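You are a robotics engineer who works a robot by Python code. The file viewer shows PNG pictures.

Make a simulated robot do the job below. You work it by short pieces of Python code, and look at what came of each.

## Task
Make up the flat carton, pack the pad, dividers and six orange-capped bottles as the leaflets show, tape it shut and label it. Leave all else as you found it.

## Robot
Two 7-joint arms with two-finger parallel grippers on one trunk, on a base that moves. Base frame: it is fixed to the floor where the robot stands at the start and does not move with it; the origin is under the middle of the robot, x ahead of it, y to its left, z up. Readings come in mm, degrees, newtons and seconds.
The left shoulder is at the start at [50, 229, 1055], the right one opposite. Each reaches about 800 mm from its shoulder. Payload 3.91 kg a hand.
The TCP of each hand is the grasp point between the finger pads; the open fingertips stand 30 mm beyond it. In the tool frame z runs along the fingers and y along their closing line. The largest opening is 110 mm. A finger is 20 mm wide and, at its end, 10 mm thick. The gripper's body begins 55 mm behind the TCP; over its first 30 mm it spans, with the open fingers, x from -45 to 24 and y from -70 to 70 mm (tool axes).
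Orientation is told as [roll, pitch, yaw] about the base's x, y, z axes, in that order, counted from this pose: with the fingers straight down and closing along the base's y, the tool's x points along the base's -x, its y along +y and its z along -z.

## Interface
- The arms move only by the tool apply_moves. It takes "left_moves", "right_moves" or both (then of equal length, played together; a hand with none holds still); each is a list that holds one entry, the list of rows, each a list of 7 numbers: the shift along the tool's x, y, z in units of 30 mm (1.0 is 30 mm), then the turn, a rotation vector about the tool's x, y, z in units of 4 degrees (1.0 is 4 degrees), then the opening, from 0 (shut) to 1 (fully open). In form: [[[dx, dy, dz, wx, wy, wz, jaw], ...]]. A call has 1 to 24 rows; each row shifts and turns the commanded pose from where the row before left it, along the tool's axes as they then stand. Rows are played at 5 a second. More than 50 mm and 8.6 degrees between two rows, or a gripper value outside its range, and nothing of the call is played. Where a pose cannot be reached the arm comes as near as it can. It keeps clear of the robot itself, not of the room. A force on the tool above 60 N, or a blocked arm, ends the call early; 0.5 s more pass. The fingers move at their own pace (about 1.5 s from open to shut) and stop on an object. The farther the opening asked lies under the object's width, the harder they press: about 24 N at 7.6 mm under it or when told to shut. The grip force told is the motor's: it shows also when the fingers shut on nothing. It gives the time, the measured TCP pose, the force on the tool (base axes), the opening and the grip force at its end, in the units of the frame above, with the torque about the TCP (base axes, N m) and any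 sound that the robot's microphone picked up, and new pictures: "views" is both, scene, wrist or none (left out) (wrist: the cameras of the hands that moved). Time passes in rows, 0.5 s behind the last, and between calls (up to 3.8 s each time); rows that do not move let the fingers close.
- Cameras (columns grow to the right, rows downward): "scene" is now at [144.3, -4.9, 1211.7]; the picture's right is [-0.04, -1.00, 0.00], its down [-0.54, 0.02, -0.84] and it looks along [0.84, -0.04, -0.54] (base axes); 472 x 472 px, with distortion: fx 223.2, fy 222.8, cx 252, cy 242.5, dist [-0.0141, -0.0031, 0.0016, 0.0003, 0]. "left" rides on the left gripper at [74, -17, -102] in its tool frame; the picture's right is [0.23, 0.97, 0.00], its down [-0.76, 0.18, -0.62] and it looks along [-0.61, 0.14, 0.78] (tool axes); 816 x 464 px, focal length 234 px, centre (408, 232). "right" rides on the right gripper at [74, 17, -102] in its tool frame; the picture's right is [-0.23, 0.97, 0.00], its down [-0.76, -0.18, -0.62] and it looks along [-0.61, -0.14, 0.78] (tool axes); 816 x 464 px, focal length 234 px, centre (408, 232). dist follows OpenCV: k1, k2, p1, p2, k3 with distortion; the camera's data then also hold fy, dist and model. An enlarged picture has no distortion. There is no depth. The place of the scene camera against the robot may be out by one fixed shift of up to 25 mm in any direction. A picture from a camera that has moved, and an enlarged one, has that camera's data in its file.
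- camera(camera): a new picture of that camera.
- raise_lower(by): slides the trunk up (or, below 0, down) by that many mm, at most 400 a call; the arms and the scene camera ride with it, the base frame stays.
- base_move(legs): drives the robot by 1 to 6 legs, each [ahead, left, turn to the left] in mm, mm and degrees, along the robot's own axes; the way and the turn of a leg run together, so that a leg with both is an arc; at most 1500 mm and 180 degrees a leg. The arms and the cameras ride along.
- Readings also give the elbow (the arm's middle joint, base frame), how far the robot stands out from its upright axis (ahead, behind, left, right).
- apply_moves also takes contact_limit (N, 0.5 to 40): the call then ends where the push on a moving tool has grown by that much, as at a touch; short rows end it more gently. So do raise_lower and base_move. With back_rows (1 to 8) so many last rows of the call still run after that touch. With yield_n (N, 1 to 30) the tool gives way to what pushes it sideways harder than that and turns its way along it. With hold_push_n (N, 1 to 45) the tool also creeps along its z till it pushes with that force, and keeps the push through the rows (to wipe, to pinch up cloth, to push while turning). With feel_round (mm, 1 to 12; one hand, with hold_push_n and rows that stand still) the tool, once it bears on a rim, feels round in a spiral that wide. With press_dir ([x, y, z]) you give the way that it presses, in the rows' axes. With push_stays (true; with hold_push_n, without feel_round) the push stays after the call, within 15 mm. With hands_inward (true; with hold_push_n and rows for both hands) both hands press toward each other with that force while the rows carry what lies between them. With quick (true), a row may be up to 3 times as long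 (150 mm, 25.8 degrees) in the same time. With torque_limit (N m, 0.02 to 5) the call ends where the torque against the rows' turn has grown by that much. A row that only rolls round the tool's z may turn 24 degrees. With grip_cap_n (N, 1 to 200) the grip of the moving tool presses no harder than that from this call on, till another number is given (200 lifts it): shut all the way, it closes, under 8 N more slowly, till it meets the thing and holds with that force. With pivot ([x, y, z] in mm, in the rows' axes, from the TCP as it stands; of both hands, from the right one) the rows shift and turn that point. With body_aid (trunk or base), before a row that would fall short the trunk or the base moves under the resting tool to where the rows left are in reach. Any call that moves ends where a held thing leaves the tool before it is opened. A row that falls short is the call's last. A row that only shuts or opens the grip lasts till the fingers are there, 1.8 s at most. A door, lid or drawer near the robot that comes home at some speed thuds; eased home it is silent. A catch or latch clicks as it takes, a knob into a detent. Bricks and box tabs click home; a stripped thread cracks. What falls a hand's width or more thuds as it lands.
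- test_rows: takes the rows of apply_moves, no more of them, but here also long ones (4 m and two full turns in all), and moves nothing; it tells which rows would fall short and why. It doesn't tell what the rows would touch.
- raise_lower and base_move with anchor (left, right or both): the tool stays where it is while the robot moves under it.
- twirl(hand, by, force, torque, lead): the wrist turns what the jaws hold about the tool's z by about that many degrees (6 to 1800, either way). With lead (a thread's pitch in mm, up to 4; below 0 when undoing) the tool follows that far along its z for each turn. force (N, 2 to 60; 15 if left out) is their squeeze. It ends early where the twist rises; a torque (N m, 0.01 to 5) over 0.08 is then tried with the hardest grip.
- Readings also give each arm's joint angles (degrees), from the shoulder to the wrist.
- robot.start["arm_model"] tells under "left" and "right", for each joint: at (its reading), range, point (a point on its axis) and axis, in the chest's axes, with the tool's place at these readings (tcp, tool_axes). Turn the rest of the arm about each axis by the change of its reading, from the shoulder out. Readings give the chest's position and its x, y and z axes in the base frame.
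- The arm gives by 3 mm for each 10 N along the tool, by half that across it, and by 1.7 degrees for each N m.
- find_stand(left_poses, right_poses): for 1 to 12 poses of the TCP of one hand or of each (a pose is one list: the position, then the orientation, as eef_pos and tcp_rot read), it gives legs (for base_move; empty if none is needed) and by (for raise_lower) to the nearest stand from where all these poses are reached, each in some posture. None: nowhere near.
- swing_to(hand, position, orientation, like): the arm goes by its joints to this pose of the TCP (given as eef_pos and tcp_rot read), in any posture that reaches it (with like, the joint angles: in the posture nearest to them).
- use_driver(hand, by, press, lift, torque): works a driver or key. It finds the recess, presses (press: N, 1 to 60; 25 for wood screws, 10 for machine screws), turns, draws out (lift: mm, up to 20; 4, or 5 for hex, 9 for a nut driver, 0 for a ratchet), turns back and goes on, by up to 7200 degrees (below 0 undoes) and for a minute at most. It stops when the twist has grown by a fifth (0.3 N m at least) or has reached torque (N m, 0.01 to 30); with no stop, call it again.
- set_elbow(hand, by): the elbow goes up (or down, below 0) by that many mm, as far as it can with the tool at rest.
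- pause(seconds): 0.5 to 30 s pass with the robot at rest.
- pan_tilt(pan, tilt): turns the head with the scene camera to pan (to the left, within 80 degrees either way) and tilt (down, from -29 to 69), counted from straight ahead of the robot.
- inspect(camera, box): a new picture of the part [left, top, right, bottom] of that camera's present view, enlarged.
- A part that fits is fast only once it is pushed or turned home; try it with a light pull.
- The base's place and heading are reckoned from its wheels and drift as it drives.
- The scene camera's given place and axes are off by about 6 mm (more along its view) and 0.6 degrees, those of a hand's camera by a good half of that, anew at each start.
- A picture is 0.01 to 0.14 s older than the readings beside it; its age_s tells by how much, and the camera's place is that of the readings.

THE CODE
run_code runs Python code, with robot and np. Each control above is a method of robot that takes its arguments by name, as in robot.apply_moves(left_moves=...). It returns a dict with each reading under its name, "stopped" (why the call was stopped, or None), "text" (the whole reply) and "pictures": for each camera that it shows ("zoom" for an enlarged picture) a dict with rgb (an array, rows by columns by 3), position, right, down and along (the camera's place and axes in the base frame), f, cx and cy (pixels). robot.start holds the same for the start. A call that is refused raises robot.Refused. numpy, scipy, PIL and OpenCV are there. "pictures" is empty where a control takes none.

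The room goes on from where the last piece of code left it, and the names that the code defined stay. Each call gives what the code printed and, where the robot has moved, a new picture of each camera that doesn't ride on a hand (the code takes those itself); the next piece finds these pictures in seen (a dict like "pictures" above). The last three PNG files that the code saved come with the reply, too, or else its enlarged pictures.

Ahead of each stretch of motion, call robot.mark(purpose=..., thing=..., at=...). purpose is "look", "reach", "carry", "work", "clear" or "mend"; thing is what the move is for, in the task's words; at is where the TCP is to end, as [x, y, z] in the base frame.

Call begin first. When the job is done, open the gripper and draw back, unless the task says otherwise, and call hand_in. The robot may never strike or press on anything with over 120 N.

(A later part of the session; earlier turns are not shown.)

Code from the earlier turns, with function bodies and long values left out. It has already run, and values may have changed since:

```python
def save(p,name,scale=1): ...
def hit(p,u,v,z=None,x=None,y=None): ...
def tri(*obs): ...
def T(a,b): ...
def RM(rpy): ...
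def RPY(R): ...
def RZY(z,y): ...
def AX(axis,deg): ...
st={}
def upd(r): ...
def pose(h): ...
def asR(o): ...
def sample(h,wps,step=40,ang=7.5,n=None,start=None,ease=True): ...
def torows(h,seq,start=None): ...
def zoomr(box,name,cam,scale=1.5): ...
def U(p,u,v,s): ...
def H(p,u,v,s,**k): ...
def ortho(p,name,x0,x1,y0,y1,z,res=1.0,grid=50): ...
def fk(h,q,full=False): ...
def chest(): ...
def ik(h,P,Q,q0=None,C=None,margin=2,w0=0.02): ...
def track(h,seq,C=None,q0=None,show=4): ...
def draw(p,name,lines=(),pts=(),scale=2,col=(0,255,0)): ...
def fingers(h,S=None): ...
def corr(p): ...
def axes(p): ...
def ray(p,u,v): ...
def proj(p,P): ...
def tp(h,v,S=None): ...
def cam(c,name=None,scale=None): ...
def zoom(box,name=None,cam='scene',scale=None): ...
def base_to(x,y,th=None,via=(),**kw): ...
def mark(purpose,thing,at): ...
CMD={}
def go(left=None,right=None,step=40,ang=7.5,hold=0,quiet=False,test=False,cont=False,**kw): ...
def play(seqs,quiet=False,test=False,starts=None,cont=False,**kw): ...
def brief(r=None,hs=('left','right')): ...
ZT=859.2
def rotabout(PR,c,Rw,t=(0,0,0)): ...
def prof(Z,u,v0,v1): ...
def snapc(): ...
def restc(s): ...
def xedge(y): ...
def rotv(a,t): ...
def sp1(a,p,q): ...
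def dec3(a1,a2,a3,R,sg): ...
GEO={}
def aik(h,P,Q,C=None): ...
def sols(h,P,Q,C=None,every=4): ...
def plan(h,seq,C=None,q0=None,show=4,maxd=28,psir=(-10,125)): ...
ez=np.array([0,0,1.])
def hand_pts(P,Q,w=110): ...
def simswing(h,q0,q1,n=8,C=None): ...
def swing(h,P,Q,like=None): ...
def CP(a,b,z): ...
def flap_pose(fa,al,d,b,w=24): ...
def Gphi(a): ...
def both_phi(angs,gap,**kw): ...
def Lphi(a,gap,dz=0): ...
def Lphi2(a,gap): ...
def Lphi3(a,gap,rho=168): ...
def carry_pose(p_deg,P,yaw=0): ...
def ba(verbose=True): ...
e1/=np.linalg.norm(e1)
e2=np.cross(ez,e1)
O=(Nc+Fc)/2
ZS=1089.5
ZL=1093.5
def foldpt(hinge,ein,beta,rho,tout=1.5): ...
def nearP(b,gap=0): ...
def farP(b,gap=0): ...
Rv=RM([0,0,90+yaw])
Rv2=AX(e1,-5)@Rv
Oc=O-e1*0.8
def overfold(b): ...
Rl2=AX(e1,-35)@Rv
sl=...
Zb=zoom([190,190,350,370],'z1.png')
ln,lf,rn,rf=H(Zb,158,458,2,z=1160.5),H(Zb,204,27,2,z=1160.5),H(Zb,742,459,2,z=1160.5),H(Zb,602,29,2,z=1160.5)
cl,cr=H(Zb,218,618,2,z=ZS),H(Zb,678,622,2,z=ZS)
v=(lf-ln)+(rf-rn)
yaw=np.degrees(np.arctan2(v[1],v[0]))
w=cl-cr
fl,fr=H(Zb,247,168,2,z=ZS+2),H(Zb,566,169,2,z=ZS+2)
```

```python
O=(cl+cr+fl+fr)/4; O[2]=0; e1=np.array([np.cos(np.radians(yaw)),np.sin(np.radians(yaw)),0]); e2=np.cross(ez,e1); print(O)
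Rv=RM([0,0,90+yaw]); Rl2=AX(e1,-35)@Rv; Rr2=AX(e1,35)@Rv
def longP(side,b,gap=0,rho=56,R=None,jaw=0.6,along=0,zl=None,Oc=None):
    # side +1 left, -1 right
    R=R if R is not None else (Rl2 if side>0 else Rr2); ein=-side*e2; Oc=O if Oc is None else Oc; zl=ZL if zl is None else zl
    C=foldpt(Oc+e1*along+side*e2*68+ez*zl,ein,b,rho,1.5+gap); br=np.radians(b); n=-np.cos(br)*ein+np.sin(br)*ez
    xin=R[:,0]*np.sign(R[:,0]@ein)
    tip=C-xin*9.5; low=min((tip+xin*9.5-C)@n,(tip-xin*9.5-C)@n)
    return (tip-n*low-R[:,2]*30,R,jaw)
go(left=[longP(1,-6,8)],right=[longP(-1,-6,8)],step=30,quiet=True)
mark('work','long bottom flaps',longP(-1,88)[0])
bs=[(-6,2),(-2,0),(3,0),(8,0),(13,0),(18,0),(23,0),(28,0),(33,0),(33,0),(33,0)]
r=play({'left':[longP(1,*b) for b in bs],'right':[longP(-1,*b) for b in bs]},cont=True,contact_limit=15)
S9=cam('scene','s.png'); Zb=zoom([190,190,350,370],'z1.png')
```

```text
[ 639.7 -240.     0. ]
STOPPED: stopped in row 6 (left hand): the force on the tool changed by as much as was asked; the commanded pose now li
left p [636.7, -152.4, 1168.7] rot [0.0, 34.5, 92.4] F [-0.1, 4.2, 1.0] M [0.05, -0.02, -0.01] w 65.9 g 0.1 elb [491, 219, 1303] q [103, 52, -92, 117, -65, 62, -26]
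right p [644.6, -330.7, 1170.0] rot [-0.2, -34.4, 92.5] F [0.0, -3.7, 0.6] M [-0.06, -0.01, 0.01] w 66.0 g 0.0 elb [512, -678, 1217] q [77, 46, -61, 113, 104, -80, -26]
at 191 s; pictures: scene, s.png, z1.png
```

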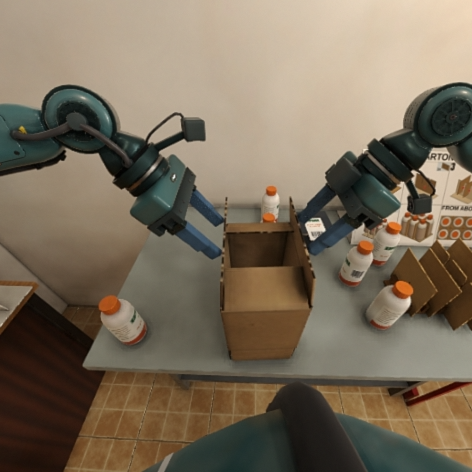

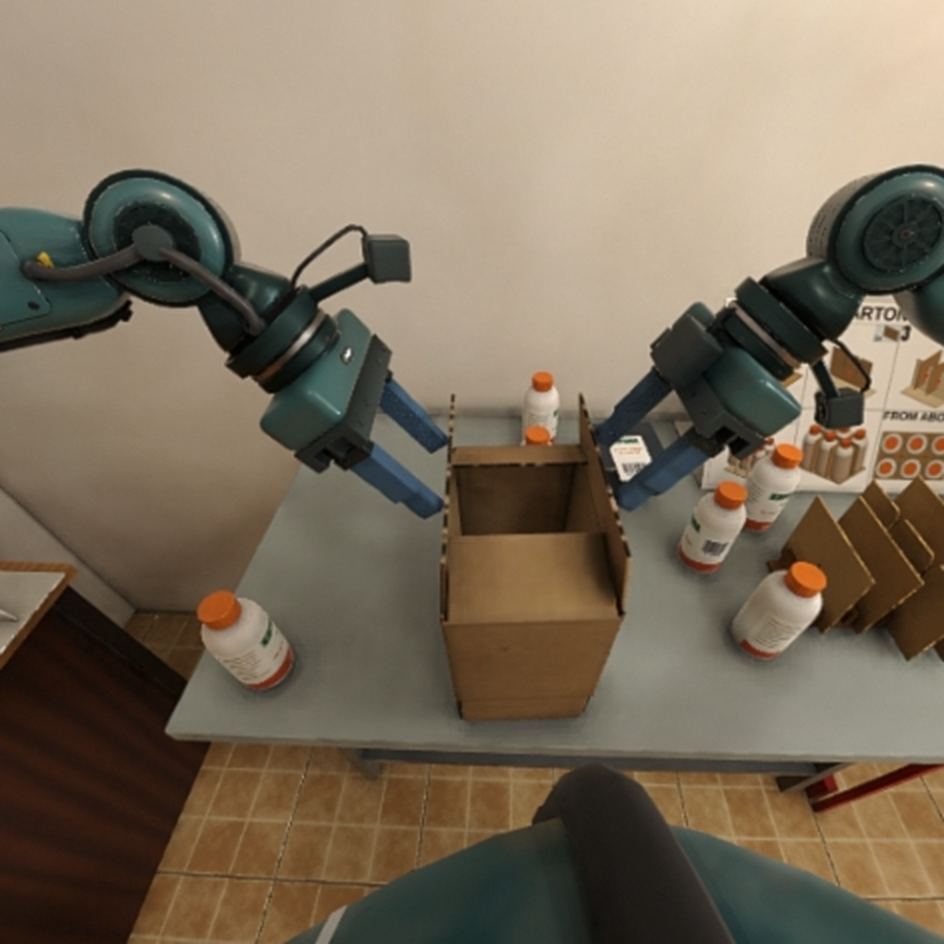

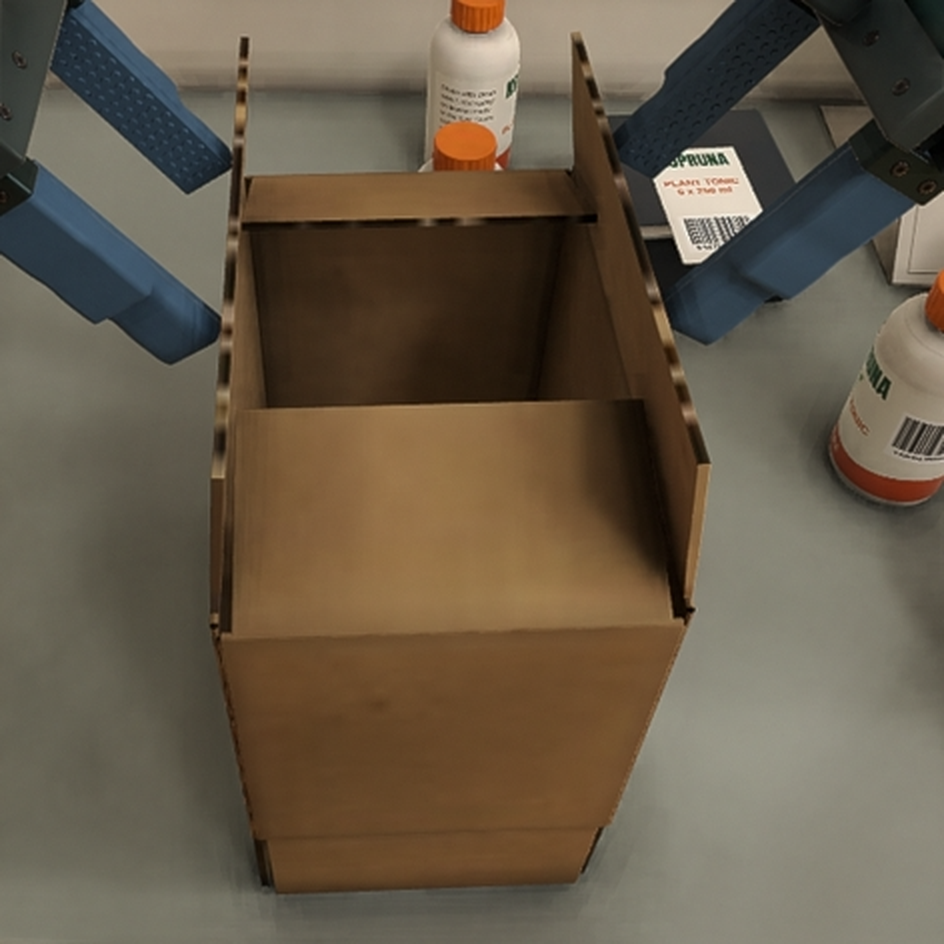

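```python
import inspect as _i
s=cam('scene','s.png'); l=cam('left','l.png'); r=cam('right','r.png')
```

```text
at 191 s; pictures: s.png, l.png, r.png
```

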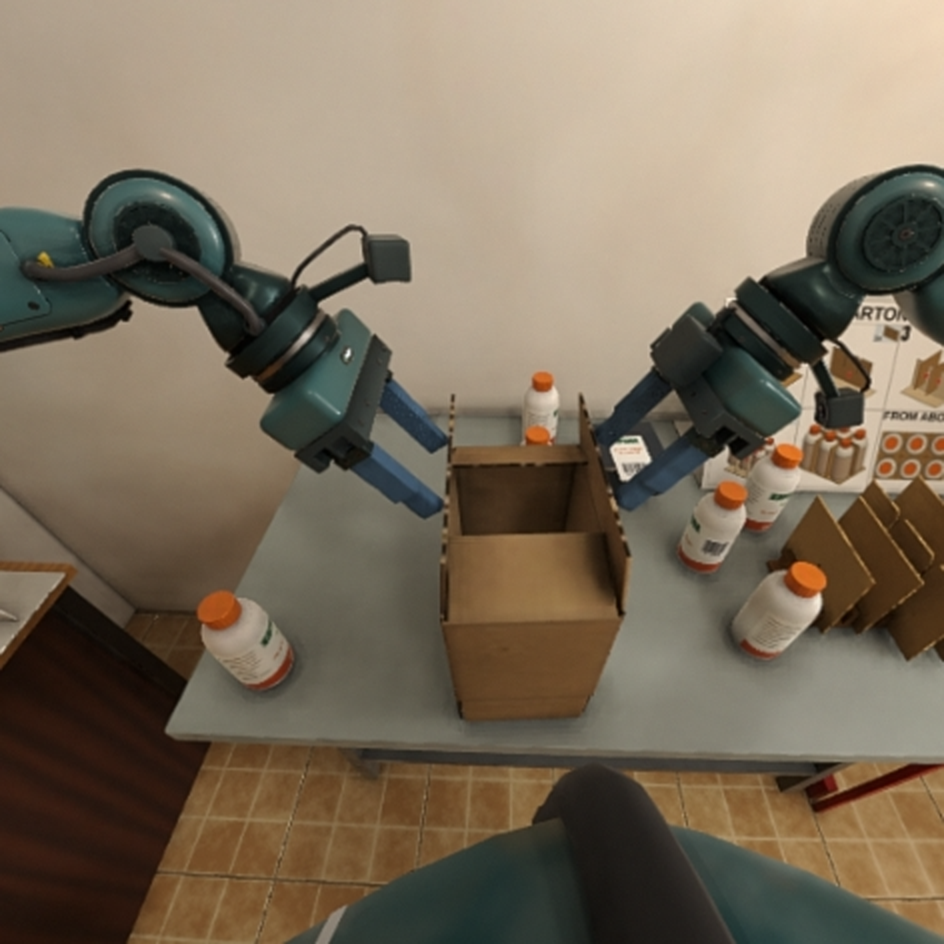

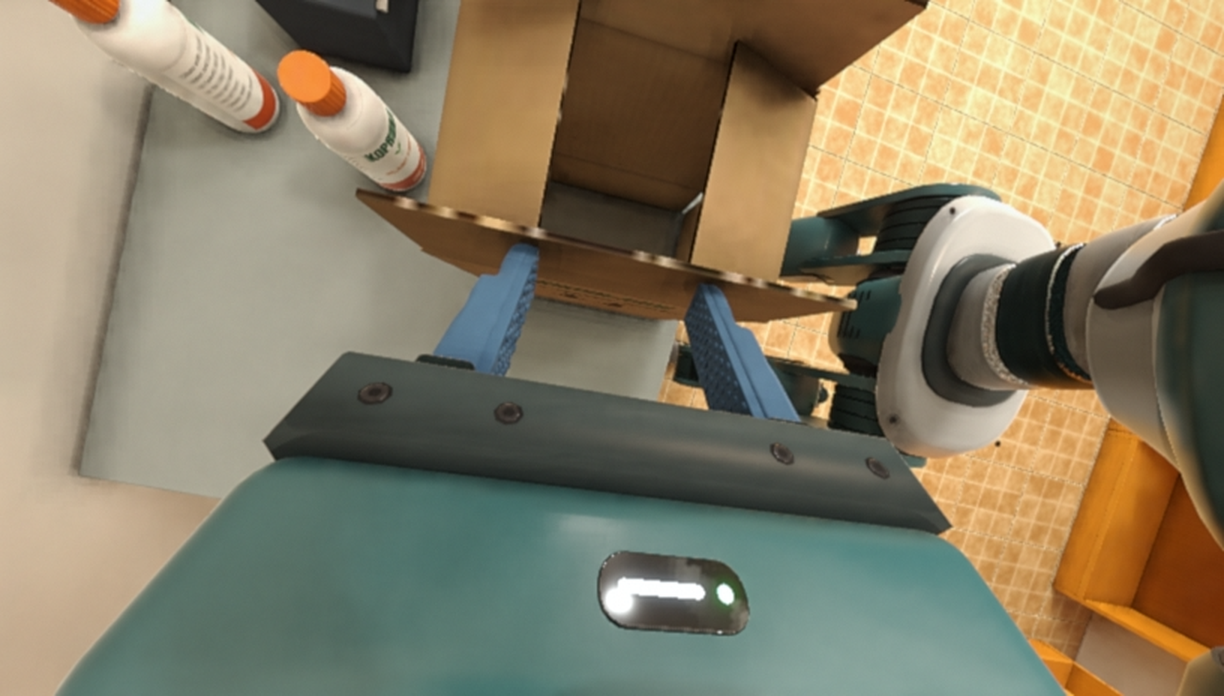

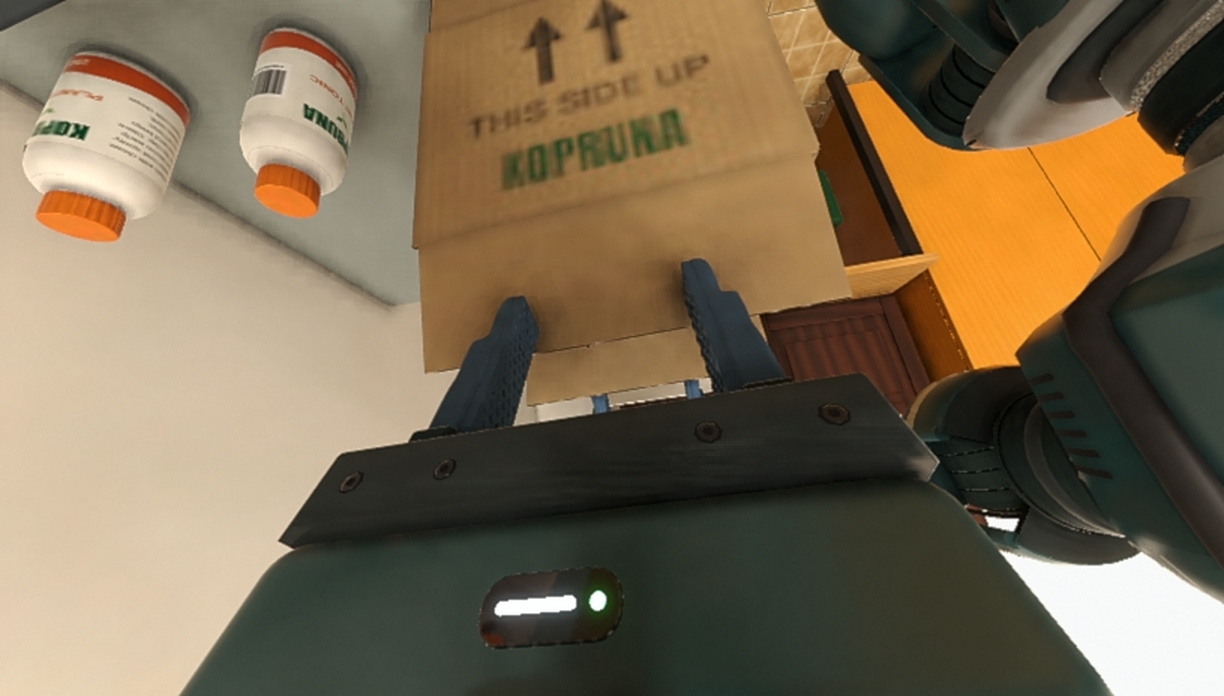

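```python
print(Rv2,RPY(Rv2),RPY(Rl2),RPY(Rr2),O,e1,e2)
brief(None)
print({k:v for k,v in st.items() if not k.startswith(('left_','right_'))})
```

```text
[[ 0.1 -1.   0. ]
 [-1.  -0.1 -0.1]
 [ 0.1  0.  -1. ]] [ 0.   5.  94.2] [ 0.  35.  92.4] [  0.  -35.   92.4] [ 639.7 -240.     0. ] [1. 0. 0.] [-0.  1.  0.]
left p [636.7, -152.4, 1168.7] rot [0.0, 34.5, 92.4] F [-0.1, 4.2, 1.0] M [0.05, -0.02, -0.01] w 65.9 g 0.1 elb [491, 219, 1303] q [103, 52, -92, 117, -65, 62, -26]
right p [644.6, -330.7, 1170.0] rot [-0.2, -34.4, 92.5] F [0.0, -3.7, 0.6] M [-0.06, -0.01, 0.01] w 66.0 g 0.0 elb [512, -678, 1217] q [77, 46, -61, 113, 104, -80, -26]
{'stopped': "stopped in row 6 (left hand): the force on the tool changed by as much as was asked; the commanded pose now lies on the row's line, as far along as the tool got", 'time_s': 191.0, 'trunk travel left (down, up)': [-478.0, 25.0], 'robot x, y, heading': [236.2, -243.1, 0.0], 'stands out': [466.0, 295.0, 520.0, 510.0], 'chest position': [237.8, -241.8, 1257.8], 'chest axes': [[1.0, 0.0002, 0.0001], [-0.0002, 1.0, -0.0001], [-0.0001, 0.0001, 1.0]], 'head pan, tilt': [-0.1, 44.9], "left joints allow a turn about the tool's z of": [150.0, -230.0], "right joints allow a turn about the tool's z of": [200.0, -140.0], 'stopped in row 7 (left hand)': "the force on the tool changed by as much as was asked; the commanded pose now lies on the row's line, as far along as the tool got", 'stopped in row 6 (left hand)': "the force on the tool changed by as much as was asked; the commanded pose now lies on the row's line, as far along as the tool got", 'stopped in row 5 (right hand)': "the force on the tool changed by as much as was asked; the commanded pose now lies on the row's line, as far along as the tool got", 'stopped in row 7 (right hand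)': "the force on the tool changed by as much as was asked; the commanded pose now lies on the row's line, as far along as the tool got", 'stopped in row 9 (left hand)': "the force on the tool changed by as much as was asked; the commanded pose now lies on the row's line, as far along as the tool got", 'stopped in row 3 (right hand)': "the force on the tool changed by as much as was asked; the commanded pose now lies on the row's line, as far along as the tool got"}
at 191 s; pictures: none, as the robot has not moved
```

```python
z1=zoom([205,185,335,315],'z1.png')
z2=zoom([230,0,630,230],'z2.png','left')
```

```text
at 191 s; pictures: z1.png, z2.png
```

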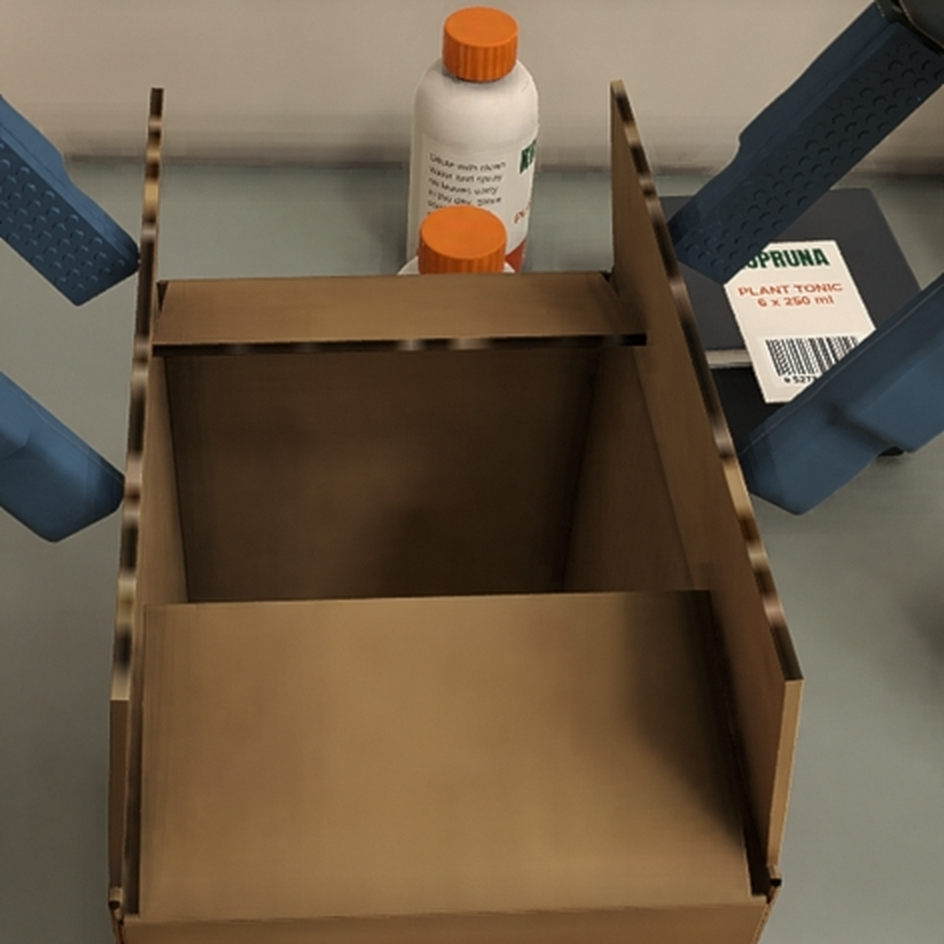

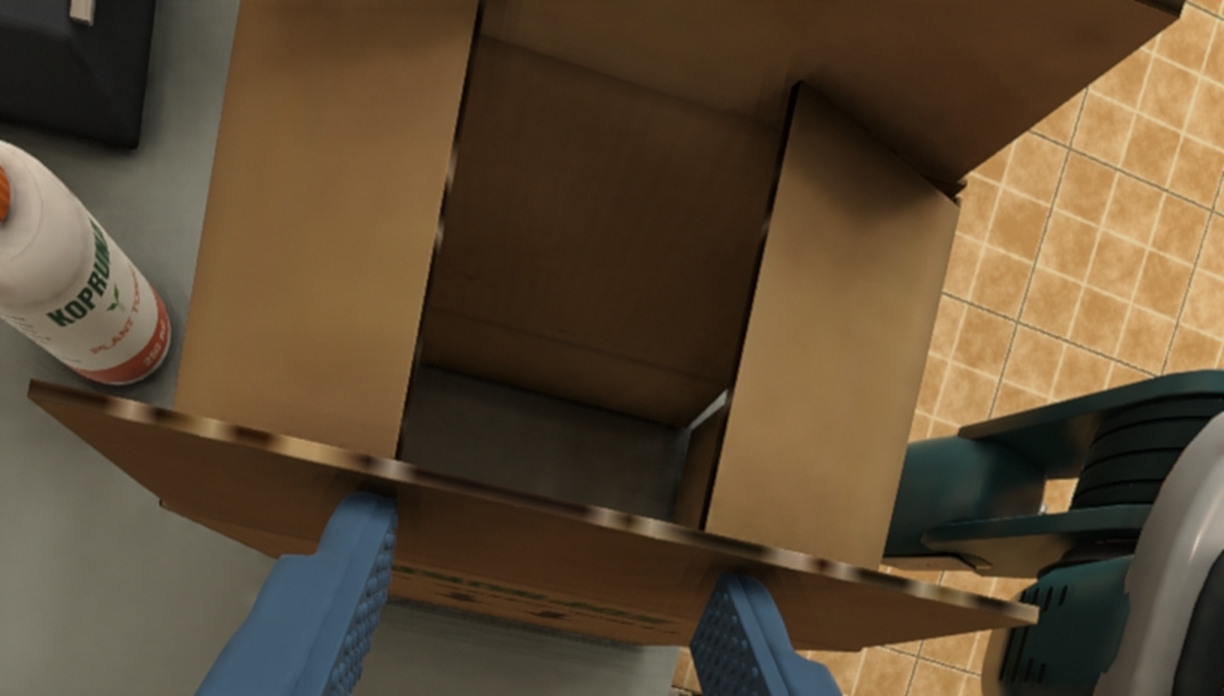

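```python
np.set_printoptions(precision=1,suppress=True)
for n,(u,v,z) in dict(Lnear=(120,700,1160),Lfar=(157,90,1160),Rnear=(793,680,1160),Rfar=(617,83,1160),Lcn=(115,893,ZL),Rcn=(775,875,ZL),Lcf=(158,283,ZL),Rcf=(612,275,ZL)).items():
    print(n,H(z1,u,v,2,z=z))
print('tri Lfar',tri(U(z1,157,90,2),U(z2,30,390,1.5)))
print('tri Lnear',tri(U(z1,120,700,2),U(z2,1036,613,1.5)))
print('tri Rnear',tri(U(z1,793,680,2),U(z2,1180,8,1.5)))
print('near short tip R',tri(U(z1,709,591,2),U(z2,798,84,1.5)))
print('near short hinge R',tri(U(z1,752,897,2),U(z2,957,203,1.5)))
print('far short tip L', H(z1,155,346,2,y=-176),H(z2,400,458,1.5,z=1121))
print(tp('left',(10,38,30)),tp('left',(10,-38,30)),tp('right',(-10,38,30)),tp('right',(-10,-38,30)))
print(GEO['left']['rg'],GEO['right']['rg'],GEO['left']['wt'],GEO['left']['P'][1])
```

```text
Lnear [ 540.6 -184.1 1160. ]
Lfar [ 732.3 -176.2 1160. ]
Rnear [ 544.3 -304.8 1160. ]
Rfar [ 735. -297. 1160.]
Lcn [ 539.  -176.7 1093.5]
Rcn [ 542.4 -313.9 1093.5]
Lcf [ 732.7 -171.1 1093.5]
Rcf [ 735.7 -303.7 1093.5]
tri Lfar (array([ 726.6, -177.8, 1164.3]), [0.9, 0.9])
tri Lnear (array([ 540.1, -186. , 1161.3]), [1.8, 1.8])
tri Rnear (array([ 544.4, -305.3, 1160.6]), [0.8, 0.8])
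near short tip R (array([ 601.2, -306.8, 1114.8]), [0.4, 0.4])
near short hinge R (array([ 539.5, -310.2, 1091.6]), [1.6, 1.6])
far short tip L [ 681.1 -176.  1116.1] [ 674.  -193.2 1121. ]
[ 599.8 -179.2 1149.6] [ 675.7 -176.  1149.6] [ 605.6 -307.1 1150.8] [ 681.6 -303.9 1151. ]
[[ -66.  170.]
 [ -23.  147.]
 [-147.  147.]
 [   2.  144.]
 [-164.  164.]
 [-115.  115.]
 [-172.  172.]] [[ -66.  170.]
 [ -23.  147.]
 [-147.  147.]
 [   2.  144.]
 [-164.  164.]
 [-115.  115.]
 [-172.  172.]] [  -0.     0.1 -190. ] [ 50. 229.   0.]
at 191 s; pictures: none, as the robot has not moved
```

```python
O=np.array([639.5,-241.,0])
def Rside(side,p,e1_=None,e2_=None):
    """hand coming from side (+1 left) pitched p deg below level; tool x up for the left, down for the right (closing line along the seam)"""
    a=e1 if e1_ is None else e1_; b=e2 if e2_ is None else e2_
    return RZY(-side*b*np.cos(np.radians(p))-ez*np.sin(np.radians(p)),-a)
print(RPY(Rside(1,55)),RPY(Rside(-1,55)))
def lowedge(R):
    sx=-np.sign(R[2,0]) if abs(R[2,0])>1e-6 else 1
    return np.array([sx*9.5,0,30])
def edgeP(side,b,rho,R,jaw,along=0,gap=0,dz=0,Oc=None,zl=None):
    Oc=O if Oc is None else Oc; zl=ZL if zl is None else zl
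    C=foldpt(Oc+e1*along+side*e2*68+ez*zl,-side*e2,b,rho,1.5+gap)+ez*dz
    return (C-R@lowedge(R),R,jaw)
def tipP(c,R,jaw): return (np.array(c,float)-R[:,2]*30,R,jaw)
RL=Rside(1,12)
Rv=Rside(-1,82)
Lw=[tipP(O+e2*86+e1*-5+ez*1147,Rside(1,48),0.6),edgeP(1,0,61,RL,0.6,along=-20,gap=8)]
Rw=[tipP(O-e2*84+e1*3+ez*1166,Rside(-1,61),0.66),tipP(O-e2*64+ez*1186,Rside(-1,71),0.75),tipP(O-e2*33+ez*1172,Rside(-1,81),0.86),tipP(O-e2*28+ez*1130,Rv,0.86)]
sl=sample('left',Lw,30,7.5); sr=sample('right',Rw,30,7.5)
fold=[edgeP(1,b,np.interp(b,[10,50],[61,55]),RL,0.6,along=-20) for b in range(5,91,5)]
plan('left',sl+fold,q0=st['left_joint angles'],show=4); plan('right',sr,q0=st['right_joint angles'],show=2)
_=go(left=Lw,right=Rw,step=30,test=True)
```

```text
[ 0.  35.  92.4] [  0.  -35.   92.4]
0 [ 633. -144. 1169.] q [101  56 -92 119 -63  59 -29] m 25 elb [ 476.  232. 1295.] wr [ 629.  -26. 1318.]
4 [ 621. -136. 1170.] q [ 81  67 -80 122 -47  43 -53] m 21 elb [ 424.  266. 1240.] wr [ 614.   34. 1254.]
8 [ 616. -156. 1169.] q [ 70  67 -77 123 -30  34 -73] m 21 elb [ 421.  265. 1215.] wr [ 608.   30. 1209.]
12 [ 617. -174. 1160.] q [ 69  64 -78 123 -34  31 -71] m 21 elb [ 434.  256. 1206.] wr [ 609.   11. 1199.]
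16 [ 617. -188. 1146.] q [ 67  61 -78 122 -37  29 -70] m 21 elb [ 444.  249. 1196.] wr [ 610.   -2. 1185.]
20 [ 618. -198. 1129.] q [ 65  59 -78 121 -39  28 -71] m 22 elb [ 450.  242. 1185.] wr [ 610.  -12. 1169.]
24 [ 618. -201. 1111.] q [ 62  57 -79 120 -39  27 -74] m 24 elb [ 451.  238. 1175.] wr [ 610.  -16. 1150.]
min margin 21 
0 [ 647. -339. 1192.] q [ 94  47 -76 111 112 -79 -27] m 32 elb [ 511. -686. 1278.] wr [ 650. -431. 1358.]
2 [ 643. -315. 1214.] q [110  39 -89 107 117 -80 -22] m 34 elb [ 526. -649. 1347.] wr [ 645. -376. 1394.]
4 [ 641. -279. 1202.] q [ 118   27 -100  103  118  -79  -19] m 35 elb [ 541. -591. 1391.] wr [ 642. -308. 1389.]
6 [ 641. -273. 1160.] q [ 114   25 -102  105  113  -76  -17] m 38 elb [ 552. -586. 1373.] wr [ 642. -300. 1348.]
min margin 33 
every row is in reach
at 191 s; pictures: scene
```

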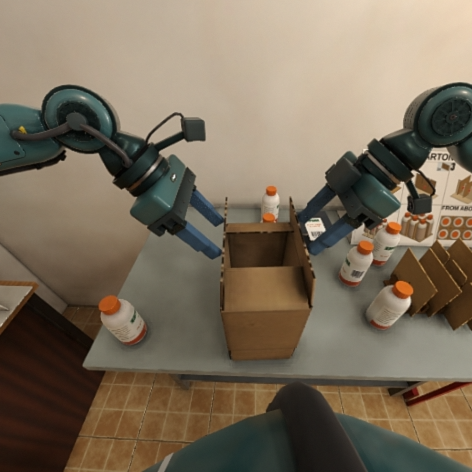

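```python
Pp=tipP(O-e2*28+ez*1088.5,Rv,0.86)
mark('work','short flaps',Pp[0])
sr=sample('right',Rw,30,7.5,start=CMD['right'])+sample('right',[Pp],12,7.5,start=Rw[-1][:2])
sr=[(p,R,j if i<len(sr)-4 else 0.86) for i,(p,R,j) in enumerate(sr)]
sl=sample('left',Lw,30,7.5,n=len(sr),start=CMD['left'])
r=play({'left':sl,'right':sr},cont=True)
z1=zoom([190,170,350,330],'z1.png'); l=cam('left','l.png')
```

```text
left p [615.4, -136.4, 1170.8] rot [0.5, 78.4, 92.7] F [0.8, 0.4, 0.2] M [0.02, -0.01, 0.01] w 65.9 g 0.1 elb [407, 271, 1219] q [69, 70, -76, 122, -27, 38, -76]
right p [639.1, -272.2, 1121.2] rot [-0.2, -8.8, 92.5] F [-0.3, -0.4, 2.1] M [-0.06, 0.01, 0.04] w 94.1 g 0.0 elb [572, -591, 1243] q [87, 26, -77, 107, 92, -93, -11]
at 194 s; pictures: scene, z1.png, l.png
```

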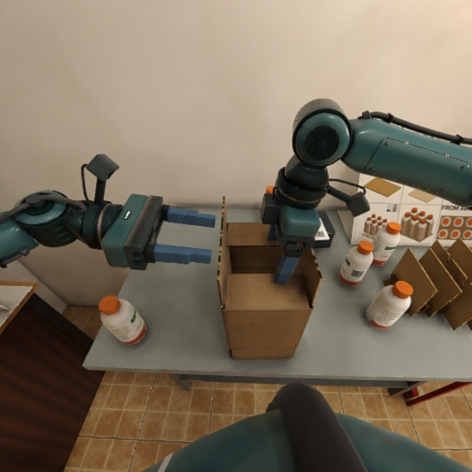

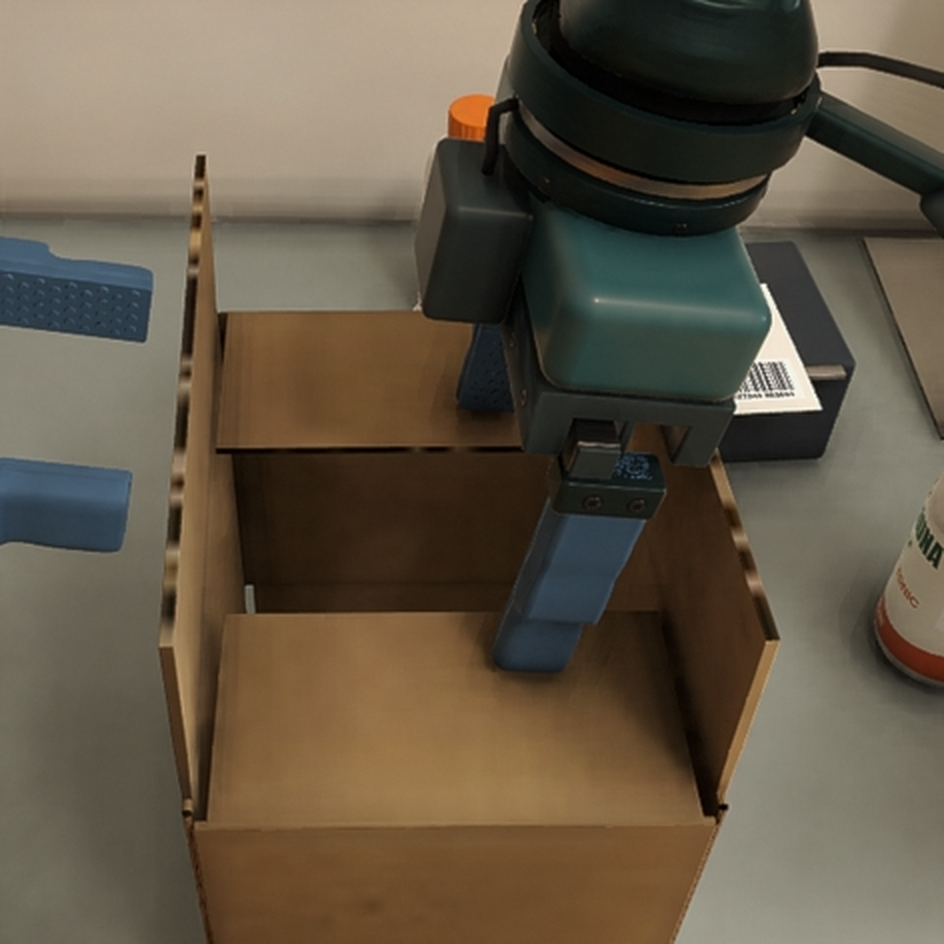

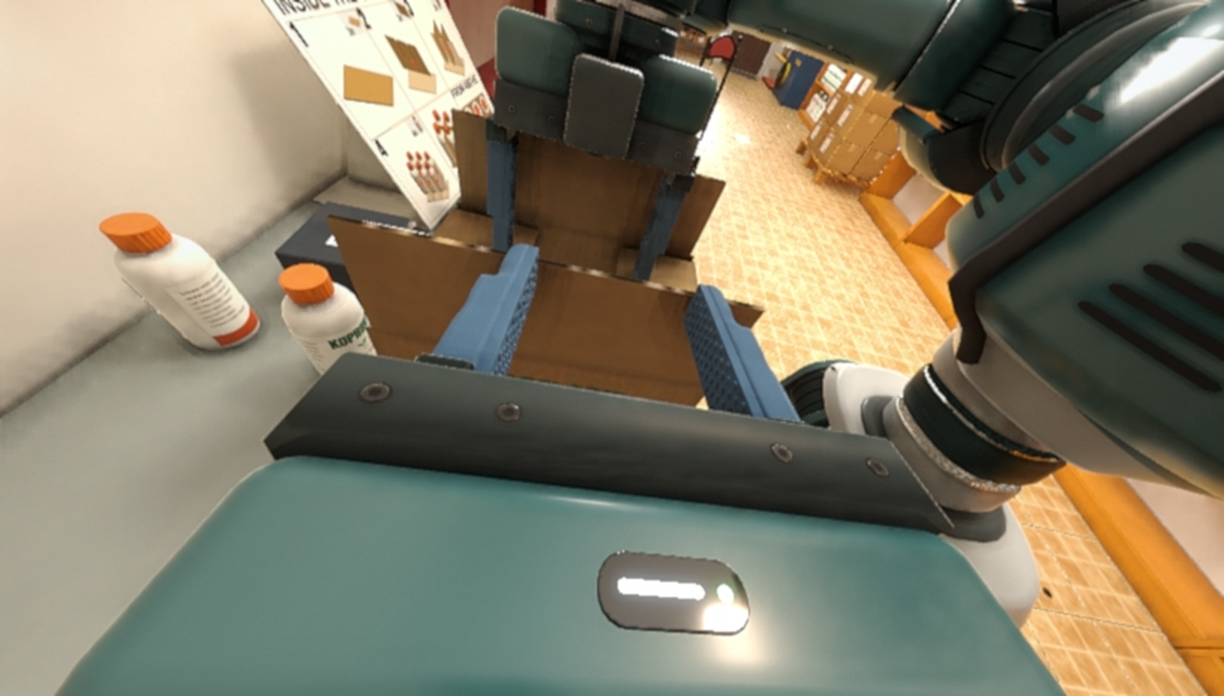

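```python
fold=[edgeP(1,b,np.interp(b,[0,10,35,50],[62,61,54,53]),RL,0.6,along=-20) for b in range(0,41,5)]
mark('work','long flaps',edgeP(1,90,53,RL,0.6,along=-20)[0])
r=play({'left':fold},cont=True,contact_limit=16); brief(None,['right'])
z1=zoom([190,170,350,330],'z1.png')
```

```text
left p [617.7, -176.9, 1155.2] rot [-2.2, 78.6, 90.3] F [-0.2, 4.2, 5.4] M [-0.06, -0.19, 0.14] w 65.9 g 0.0 elb [436, 252, 1207] q [70, 63, -80, 122, -32, 30, -74]
right p [640.6, -272.9, 1120.8] rot [-0.3, -8.5, 92.4] F [-0.1, -2.0, 2.9] M [-0.07, -0.02, 0.01] w 94.5 g 0.0 elb [574, -587, 1245] q [87, 26, -77, 107, 92, -93, -11]
at 196 s; pictures: scene, z1.png
```

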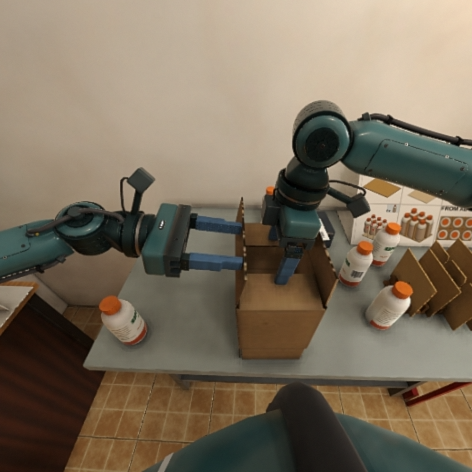

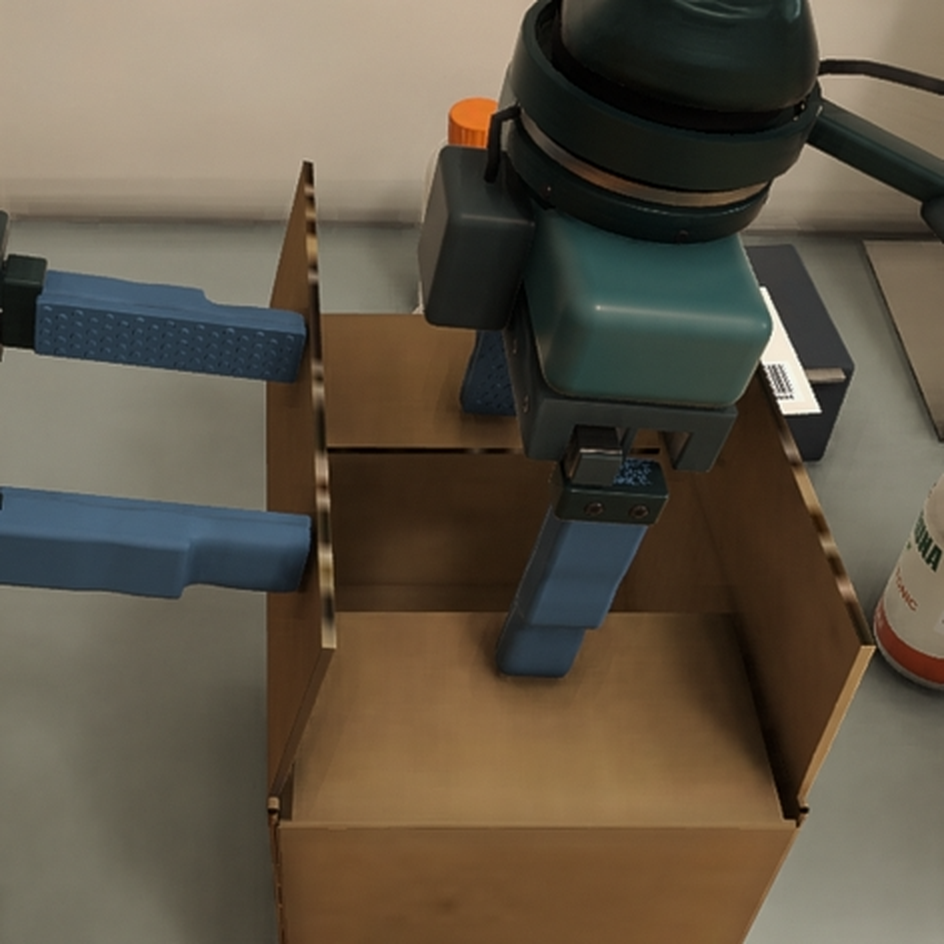

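```python
for n,(u,v,z) in dict(Lnear=(328,648,1158),Lfar=(307,163,1158),Rnear=(867,645,1160),Lcn=(273,803,ZL),Rcn=(804,808,ZL)).items():
    print(n,H(z1,u,v,2,z=z))
z2=zoom([215,270,355,410],'z2.png'); rr=cam('right','r.png')
```

```text
Lnear [ 545.3 -214.9 1158. ]
Lfar [ 737.5 -205.1 1158. ]
Rnear [ 544.1 -335.2 1160. ]
Lcn [ 542.7 -199.5 1093.5]
Rcn [ 540.6 -336.1 1093.5]
at 196 s; pictures: z2.png, r.png
```

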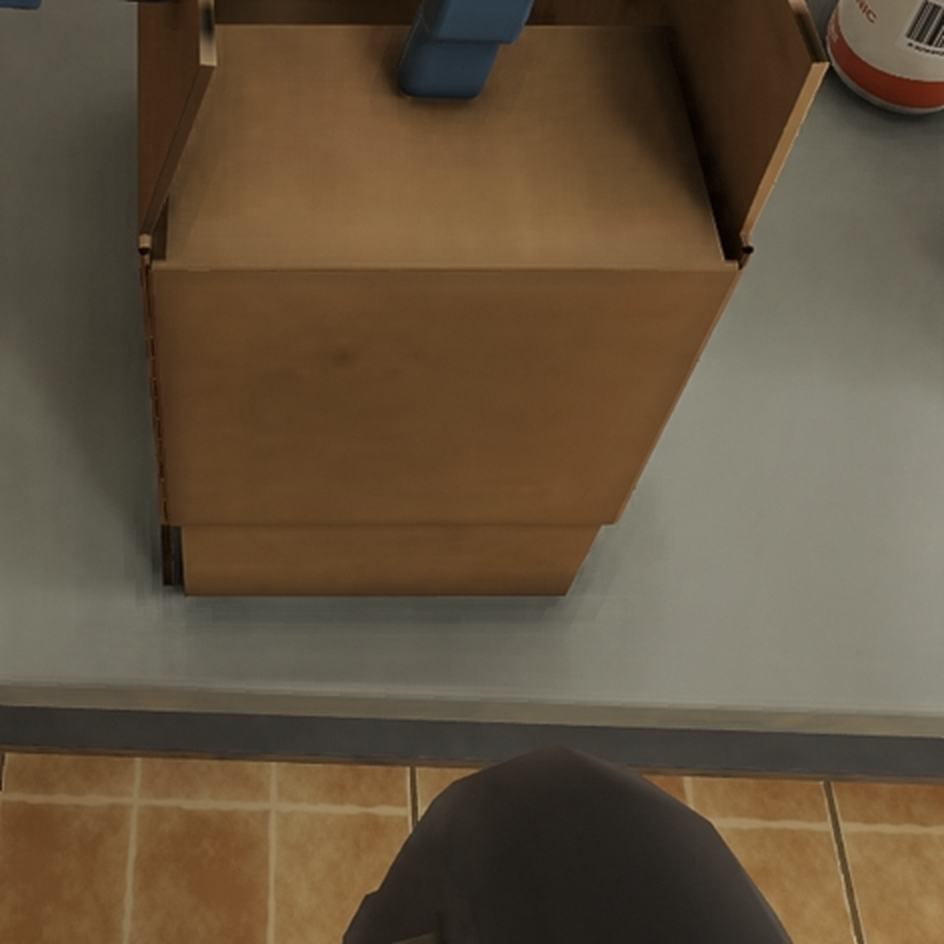

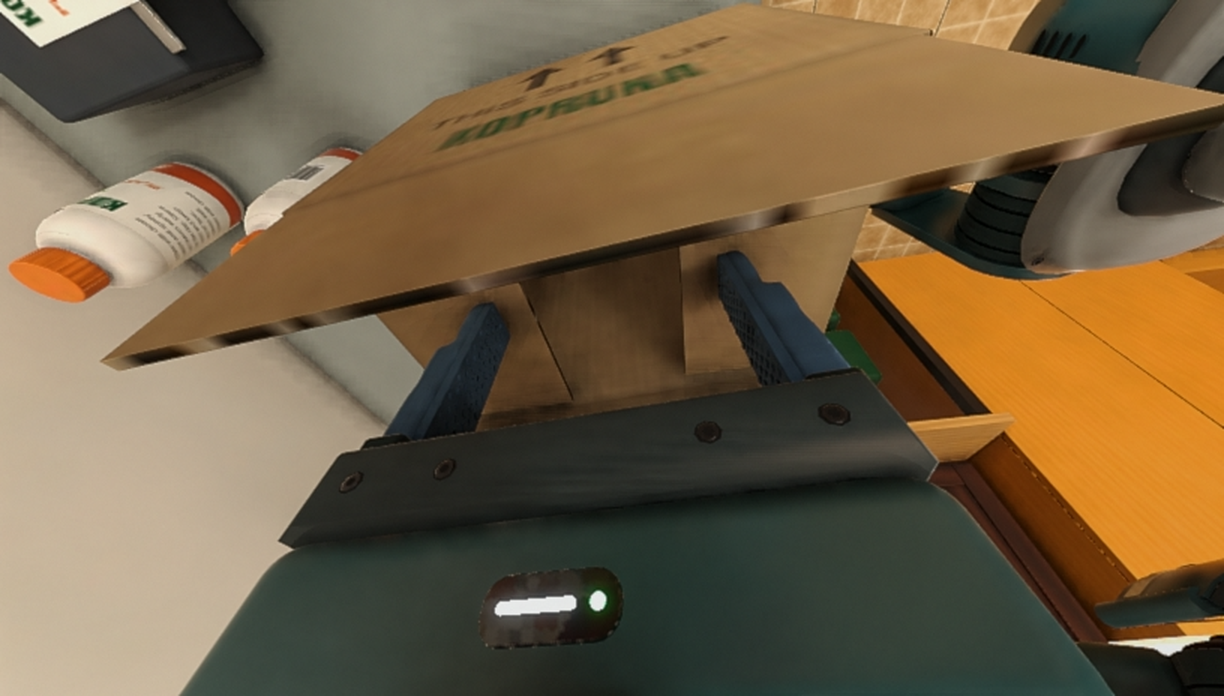

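```python
print(H(z2,185,595,2,z=ZT),H(z2,567,595,2,z=ZT),H(z2,167,585,2,z=ZT))
def lowP(c,R,jaw,back=0):
    """pose with the lower face of the fingers, 'back' mm behind the tips, at point c"""
    v=lowedge(R)*np.array([10/9.5,1,1])-np.array([0,0,back]); return (np.array(c,float)-R@v,R,jaw)
RL=Rside(1,12)
W=[lowP([618,-192,1150],RL,0.6),lowP([618,-187,1167],RL,0.6),lowP([618,-208,1168],RL,0.6)]
mark('mend','long flaps',W[-1][0])
r=go(left=W,cont=True,step=14); brief(None,['right'])
z1=zoom([190,170,350,330],'z1.png'); l=cam('left','l.png')
```

```text
[ 540.5 -201.6  859.2] [ 539.9 -330.7  859.2] [ 543.7 -195.4  859.2]
left p [615.8, -180.8, 1187.4] rot [0.7, 78.3, 92.9] F [-0.3, 0.6, -0.3] M [0.0, 0.01, -0.03] w 65.9 g 0.1 elb [442, 256, 1221] q [74, 63, -79, 124, -33, 31, -67]
right p [639.6, -272.7, 1121.1] rot [-0.1, -8.9, 92.4] F [-0.3, 1.0, 3.3] M [0.03, -0.04, -0.07] w 94.5 g 0.0 elb [574, -587, 1245] q [87, 26, -77, 107, 92, -93, -11]
at 198 s; pictures: scene, z1.png, l.png
```

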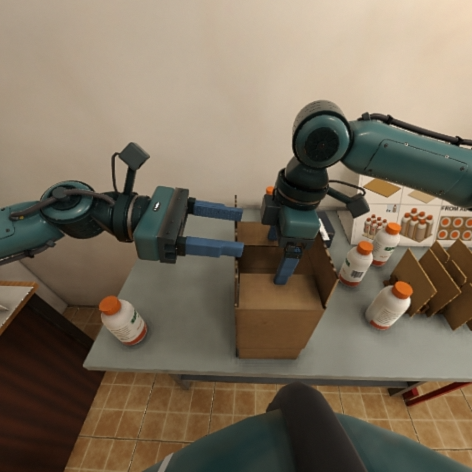

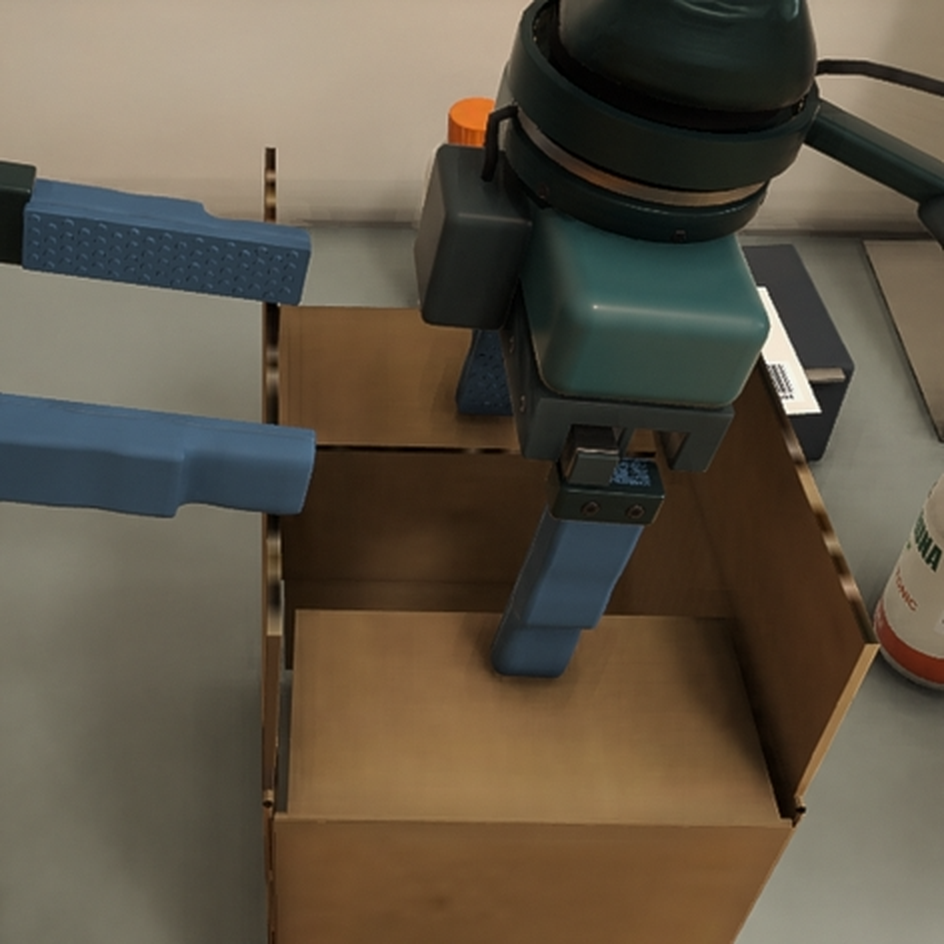

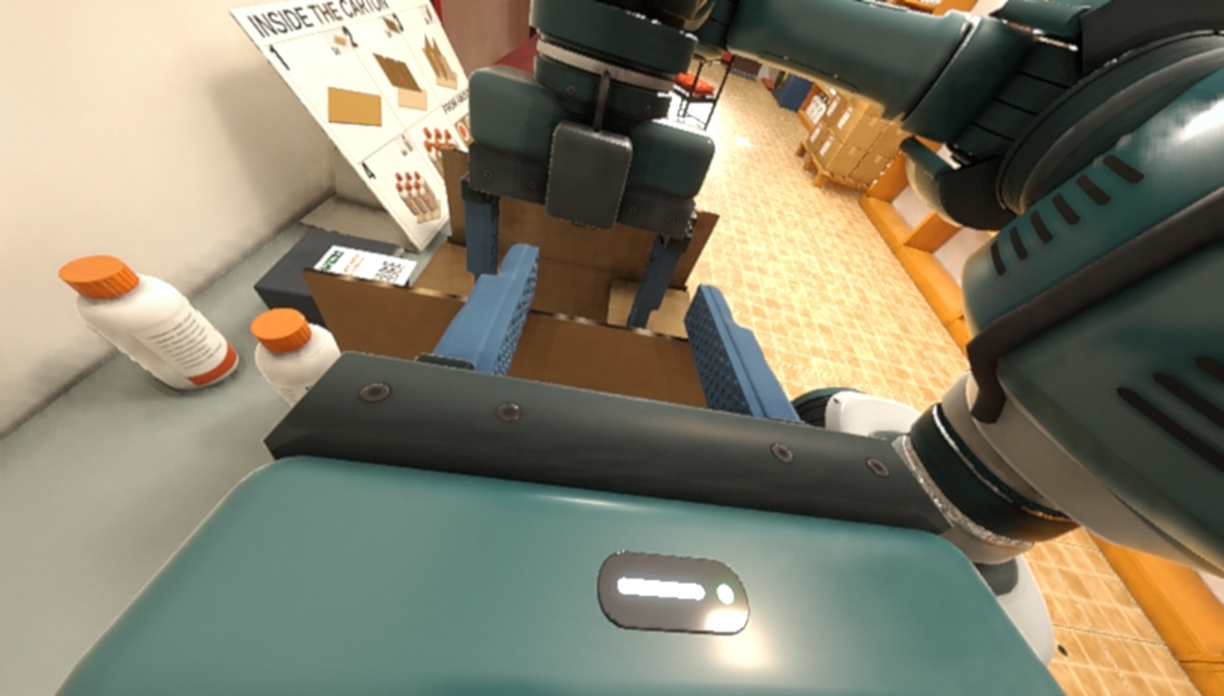

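```python
for n,(u,v,z) in dict(Lnear=(273,635,1160.5),Lfar=(271,150,1160.5),Rnear=(872,645,1160.5),Lcn=(268,802,ZL),Rcn=(800,809,ZL),ftipn=(303,510,1168),ftipf=(300,304,1168)).items():
    print(n,H(z1,u,v,2,z=z))
print(tp('left',(-10,43,30)),tp('left',(-10,-43,30)),tp('left',(-10,-33,30)))
print(tri(U(z1,271,150,2),U(l,305,270,1.5)))
```

```text
Lnear [ 547.2 -202.7 1160.5]
Lfar [ 741.2 -193.4 1160.5]
Rnear [ 543.9 -336.1 1160.5]
Lcn [ 543.1 -198.3 1093.5]
Rcn [ 540.5 -335.1 1093.5]
ftipn [ 577.8 -208.8 1168. ]
ftipf [ 653.5 -205.8 1168. ]
[ 573.8 -209.8 1171.6] [ 659.8 -206.5 1171.4] [ 649.8 -206.9 1171.4]
(array([ 728.6, -194.4, 1168.7]), [0.0, 0.0])
at 198 s; pictures: none, as the robot has not moved
```

```python
def setO(c,yaw):
    global O,e1,e2
    O=np.array([c[0],c[1],0.]); e1=np.array([np.cos(np.radians(yaw)),np.sin(np.radians(yaw)),0]); e2=np.cross(ez,e1)
setO((643.5,-261.5),2.75)
RL=Rside(1,12)
def tipfold(side,a,R,jaw,back=14.5,d=0,along=0,zl=None,Oc=None,FL=67):
    Oc=O if Oc is None else Oc; zl=ZL if zl is None else zl
    return lowP(foldpt(Oc+e1*along+side*e2*68+ez*zl,-side*e2,a,FL-d,1.5),R,jaw,back)
dl=lambda a:np.interp(a,[0,25,65],[5,5,0])
seq=[tipfold(1,4,RL,.6,d=-4,along=-24),tipfold(1,4,RL,.6,d=1,along=-24),tipfold(1,5,RL,.6,d=5,along=-24)]+[tipfold(1,a,RL,.6,d=dl(a),along=-24) for a in(9,14,19,24,29)]
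mark('work','long flaps',tipfold(1,90,RL,.6,along=-24)[0])
r=play({'left':seq},contact_limit=22); brief(None,['right']); print(seq[-1][0])
z1=zoom([190,170,350,330],'z1.png')
```

```text
left p [617.9, -211.0, 1163.4] rot [-0.7, 78.7, 92.0] F [2.9, -2.5, 13.2] M [-0.24, 0.19, -0.05] w 65.8 g 0.1 elb [462, 240, 1210] q [73, 58, -82, 123, -38, 25, -66]
right p [639.4, -273.2, 1120.7] rot [-0.1, -8.7, 92.4] F [-1.4, 2.2, 3.8] M [0.07, -0.02, -0.02] w 94.5 g 0.1 elb [574, -587, 1245] q [87, 26, -77, 107, 92, -93, -11]
[ 617.  -210.6 1161.9]
at 200 s; pictures: scene, z1.png
```

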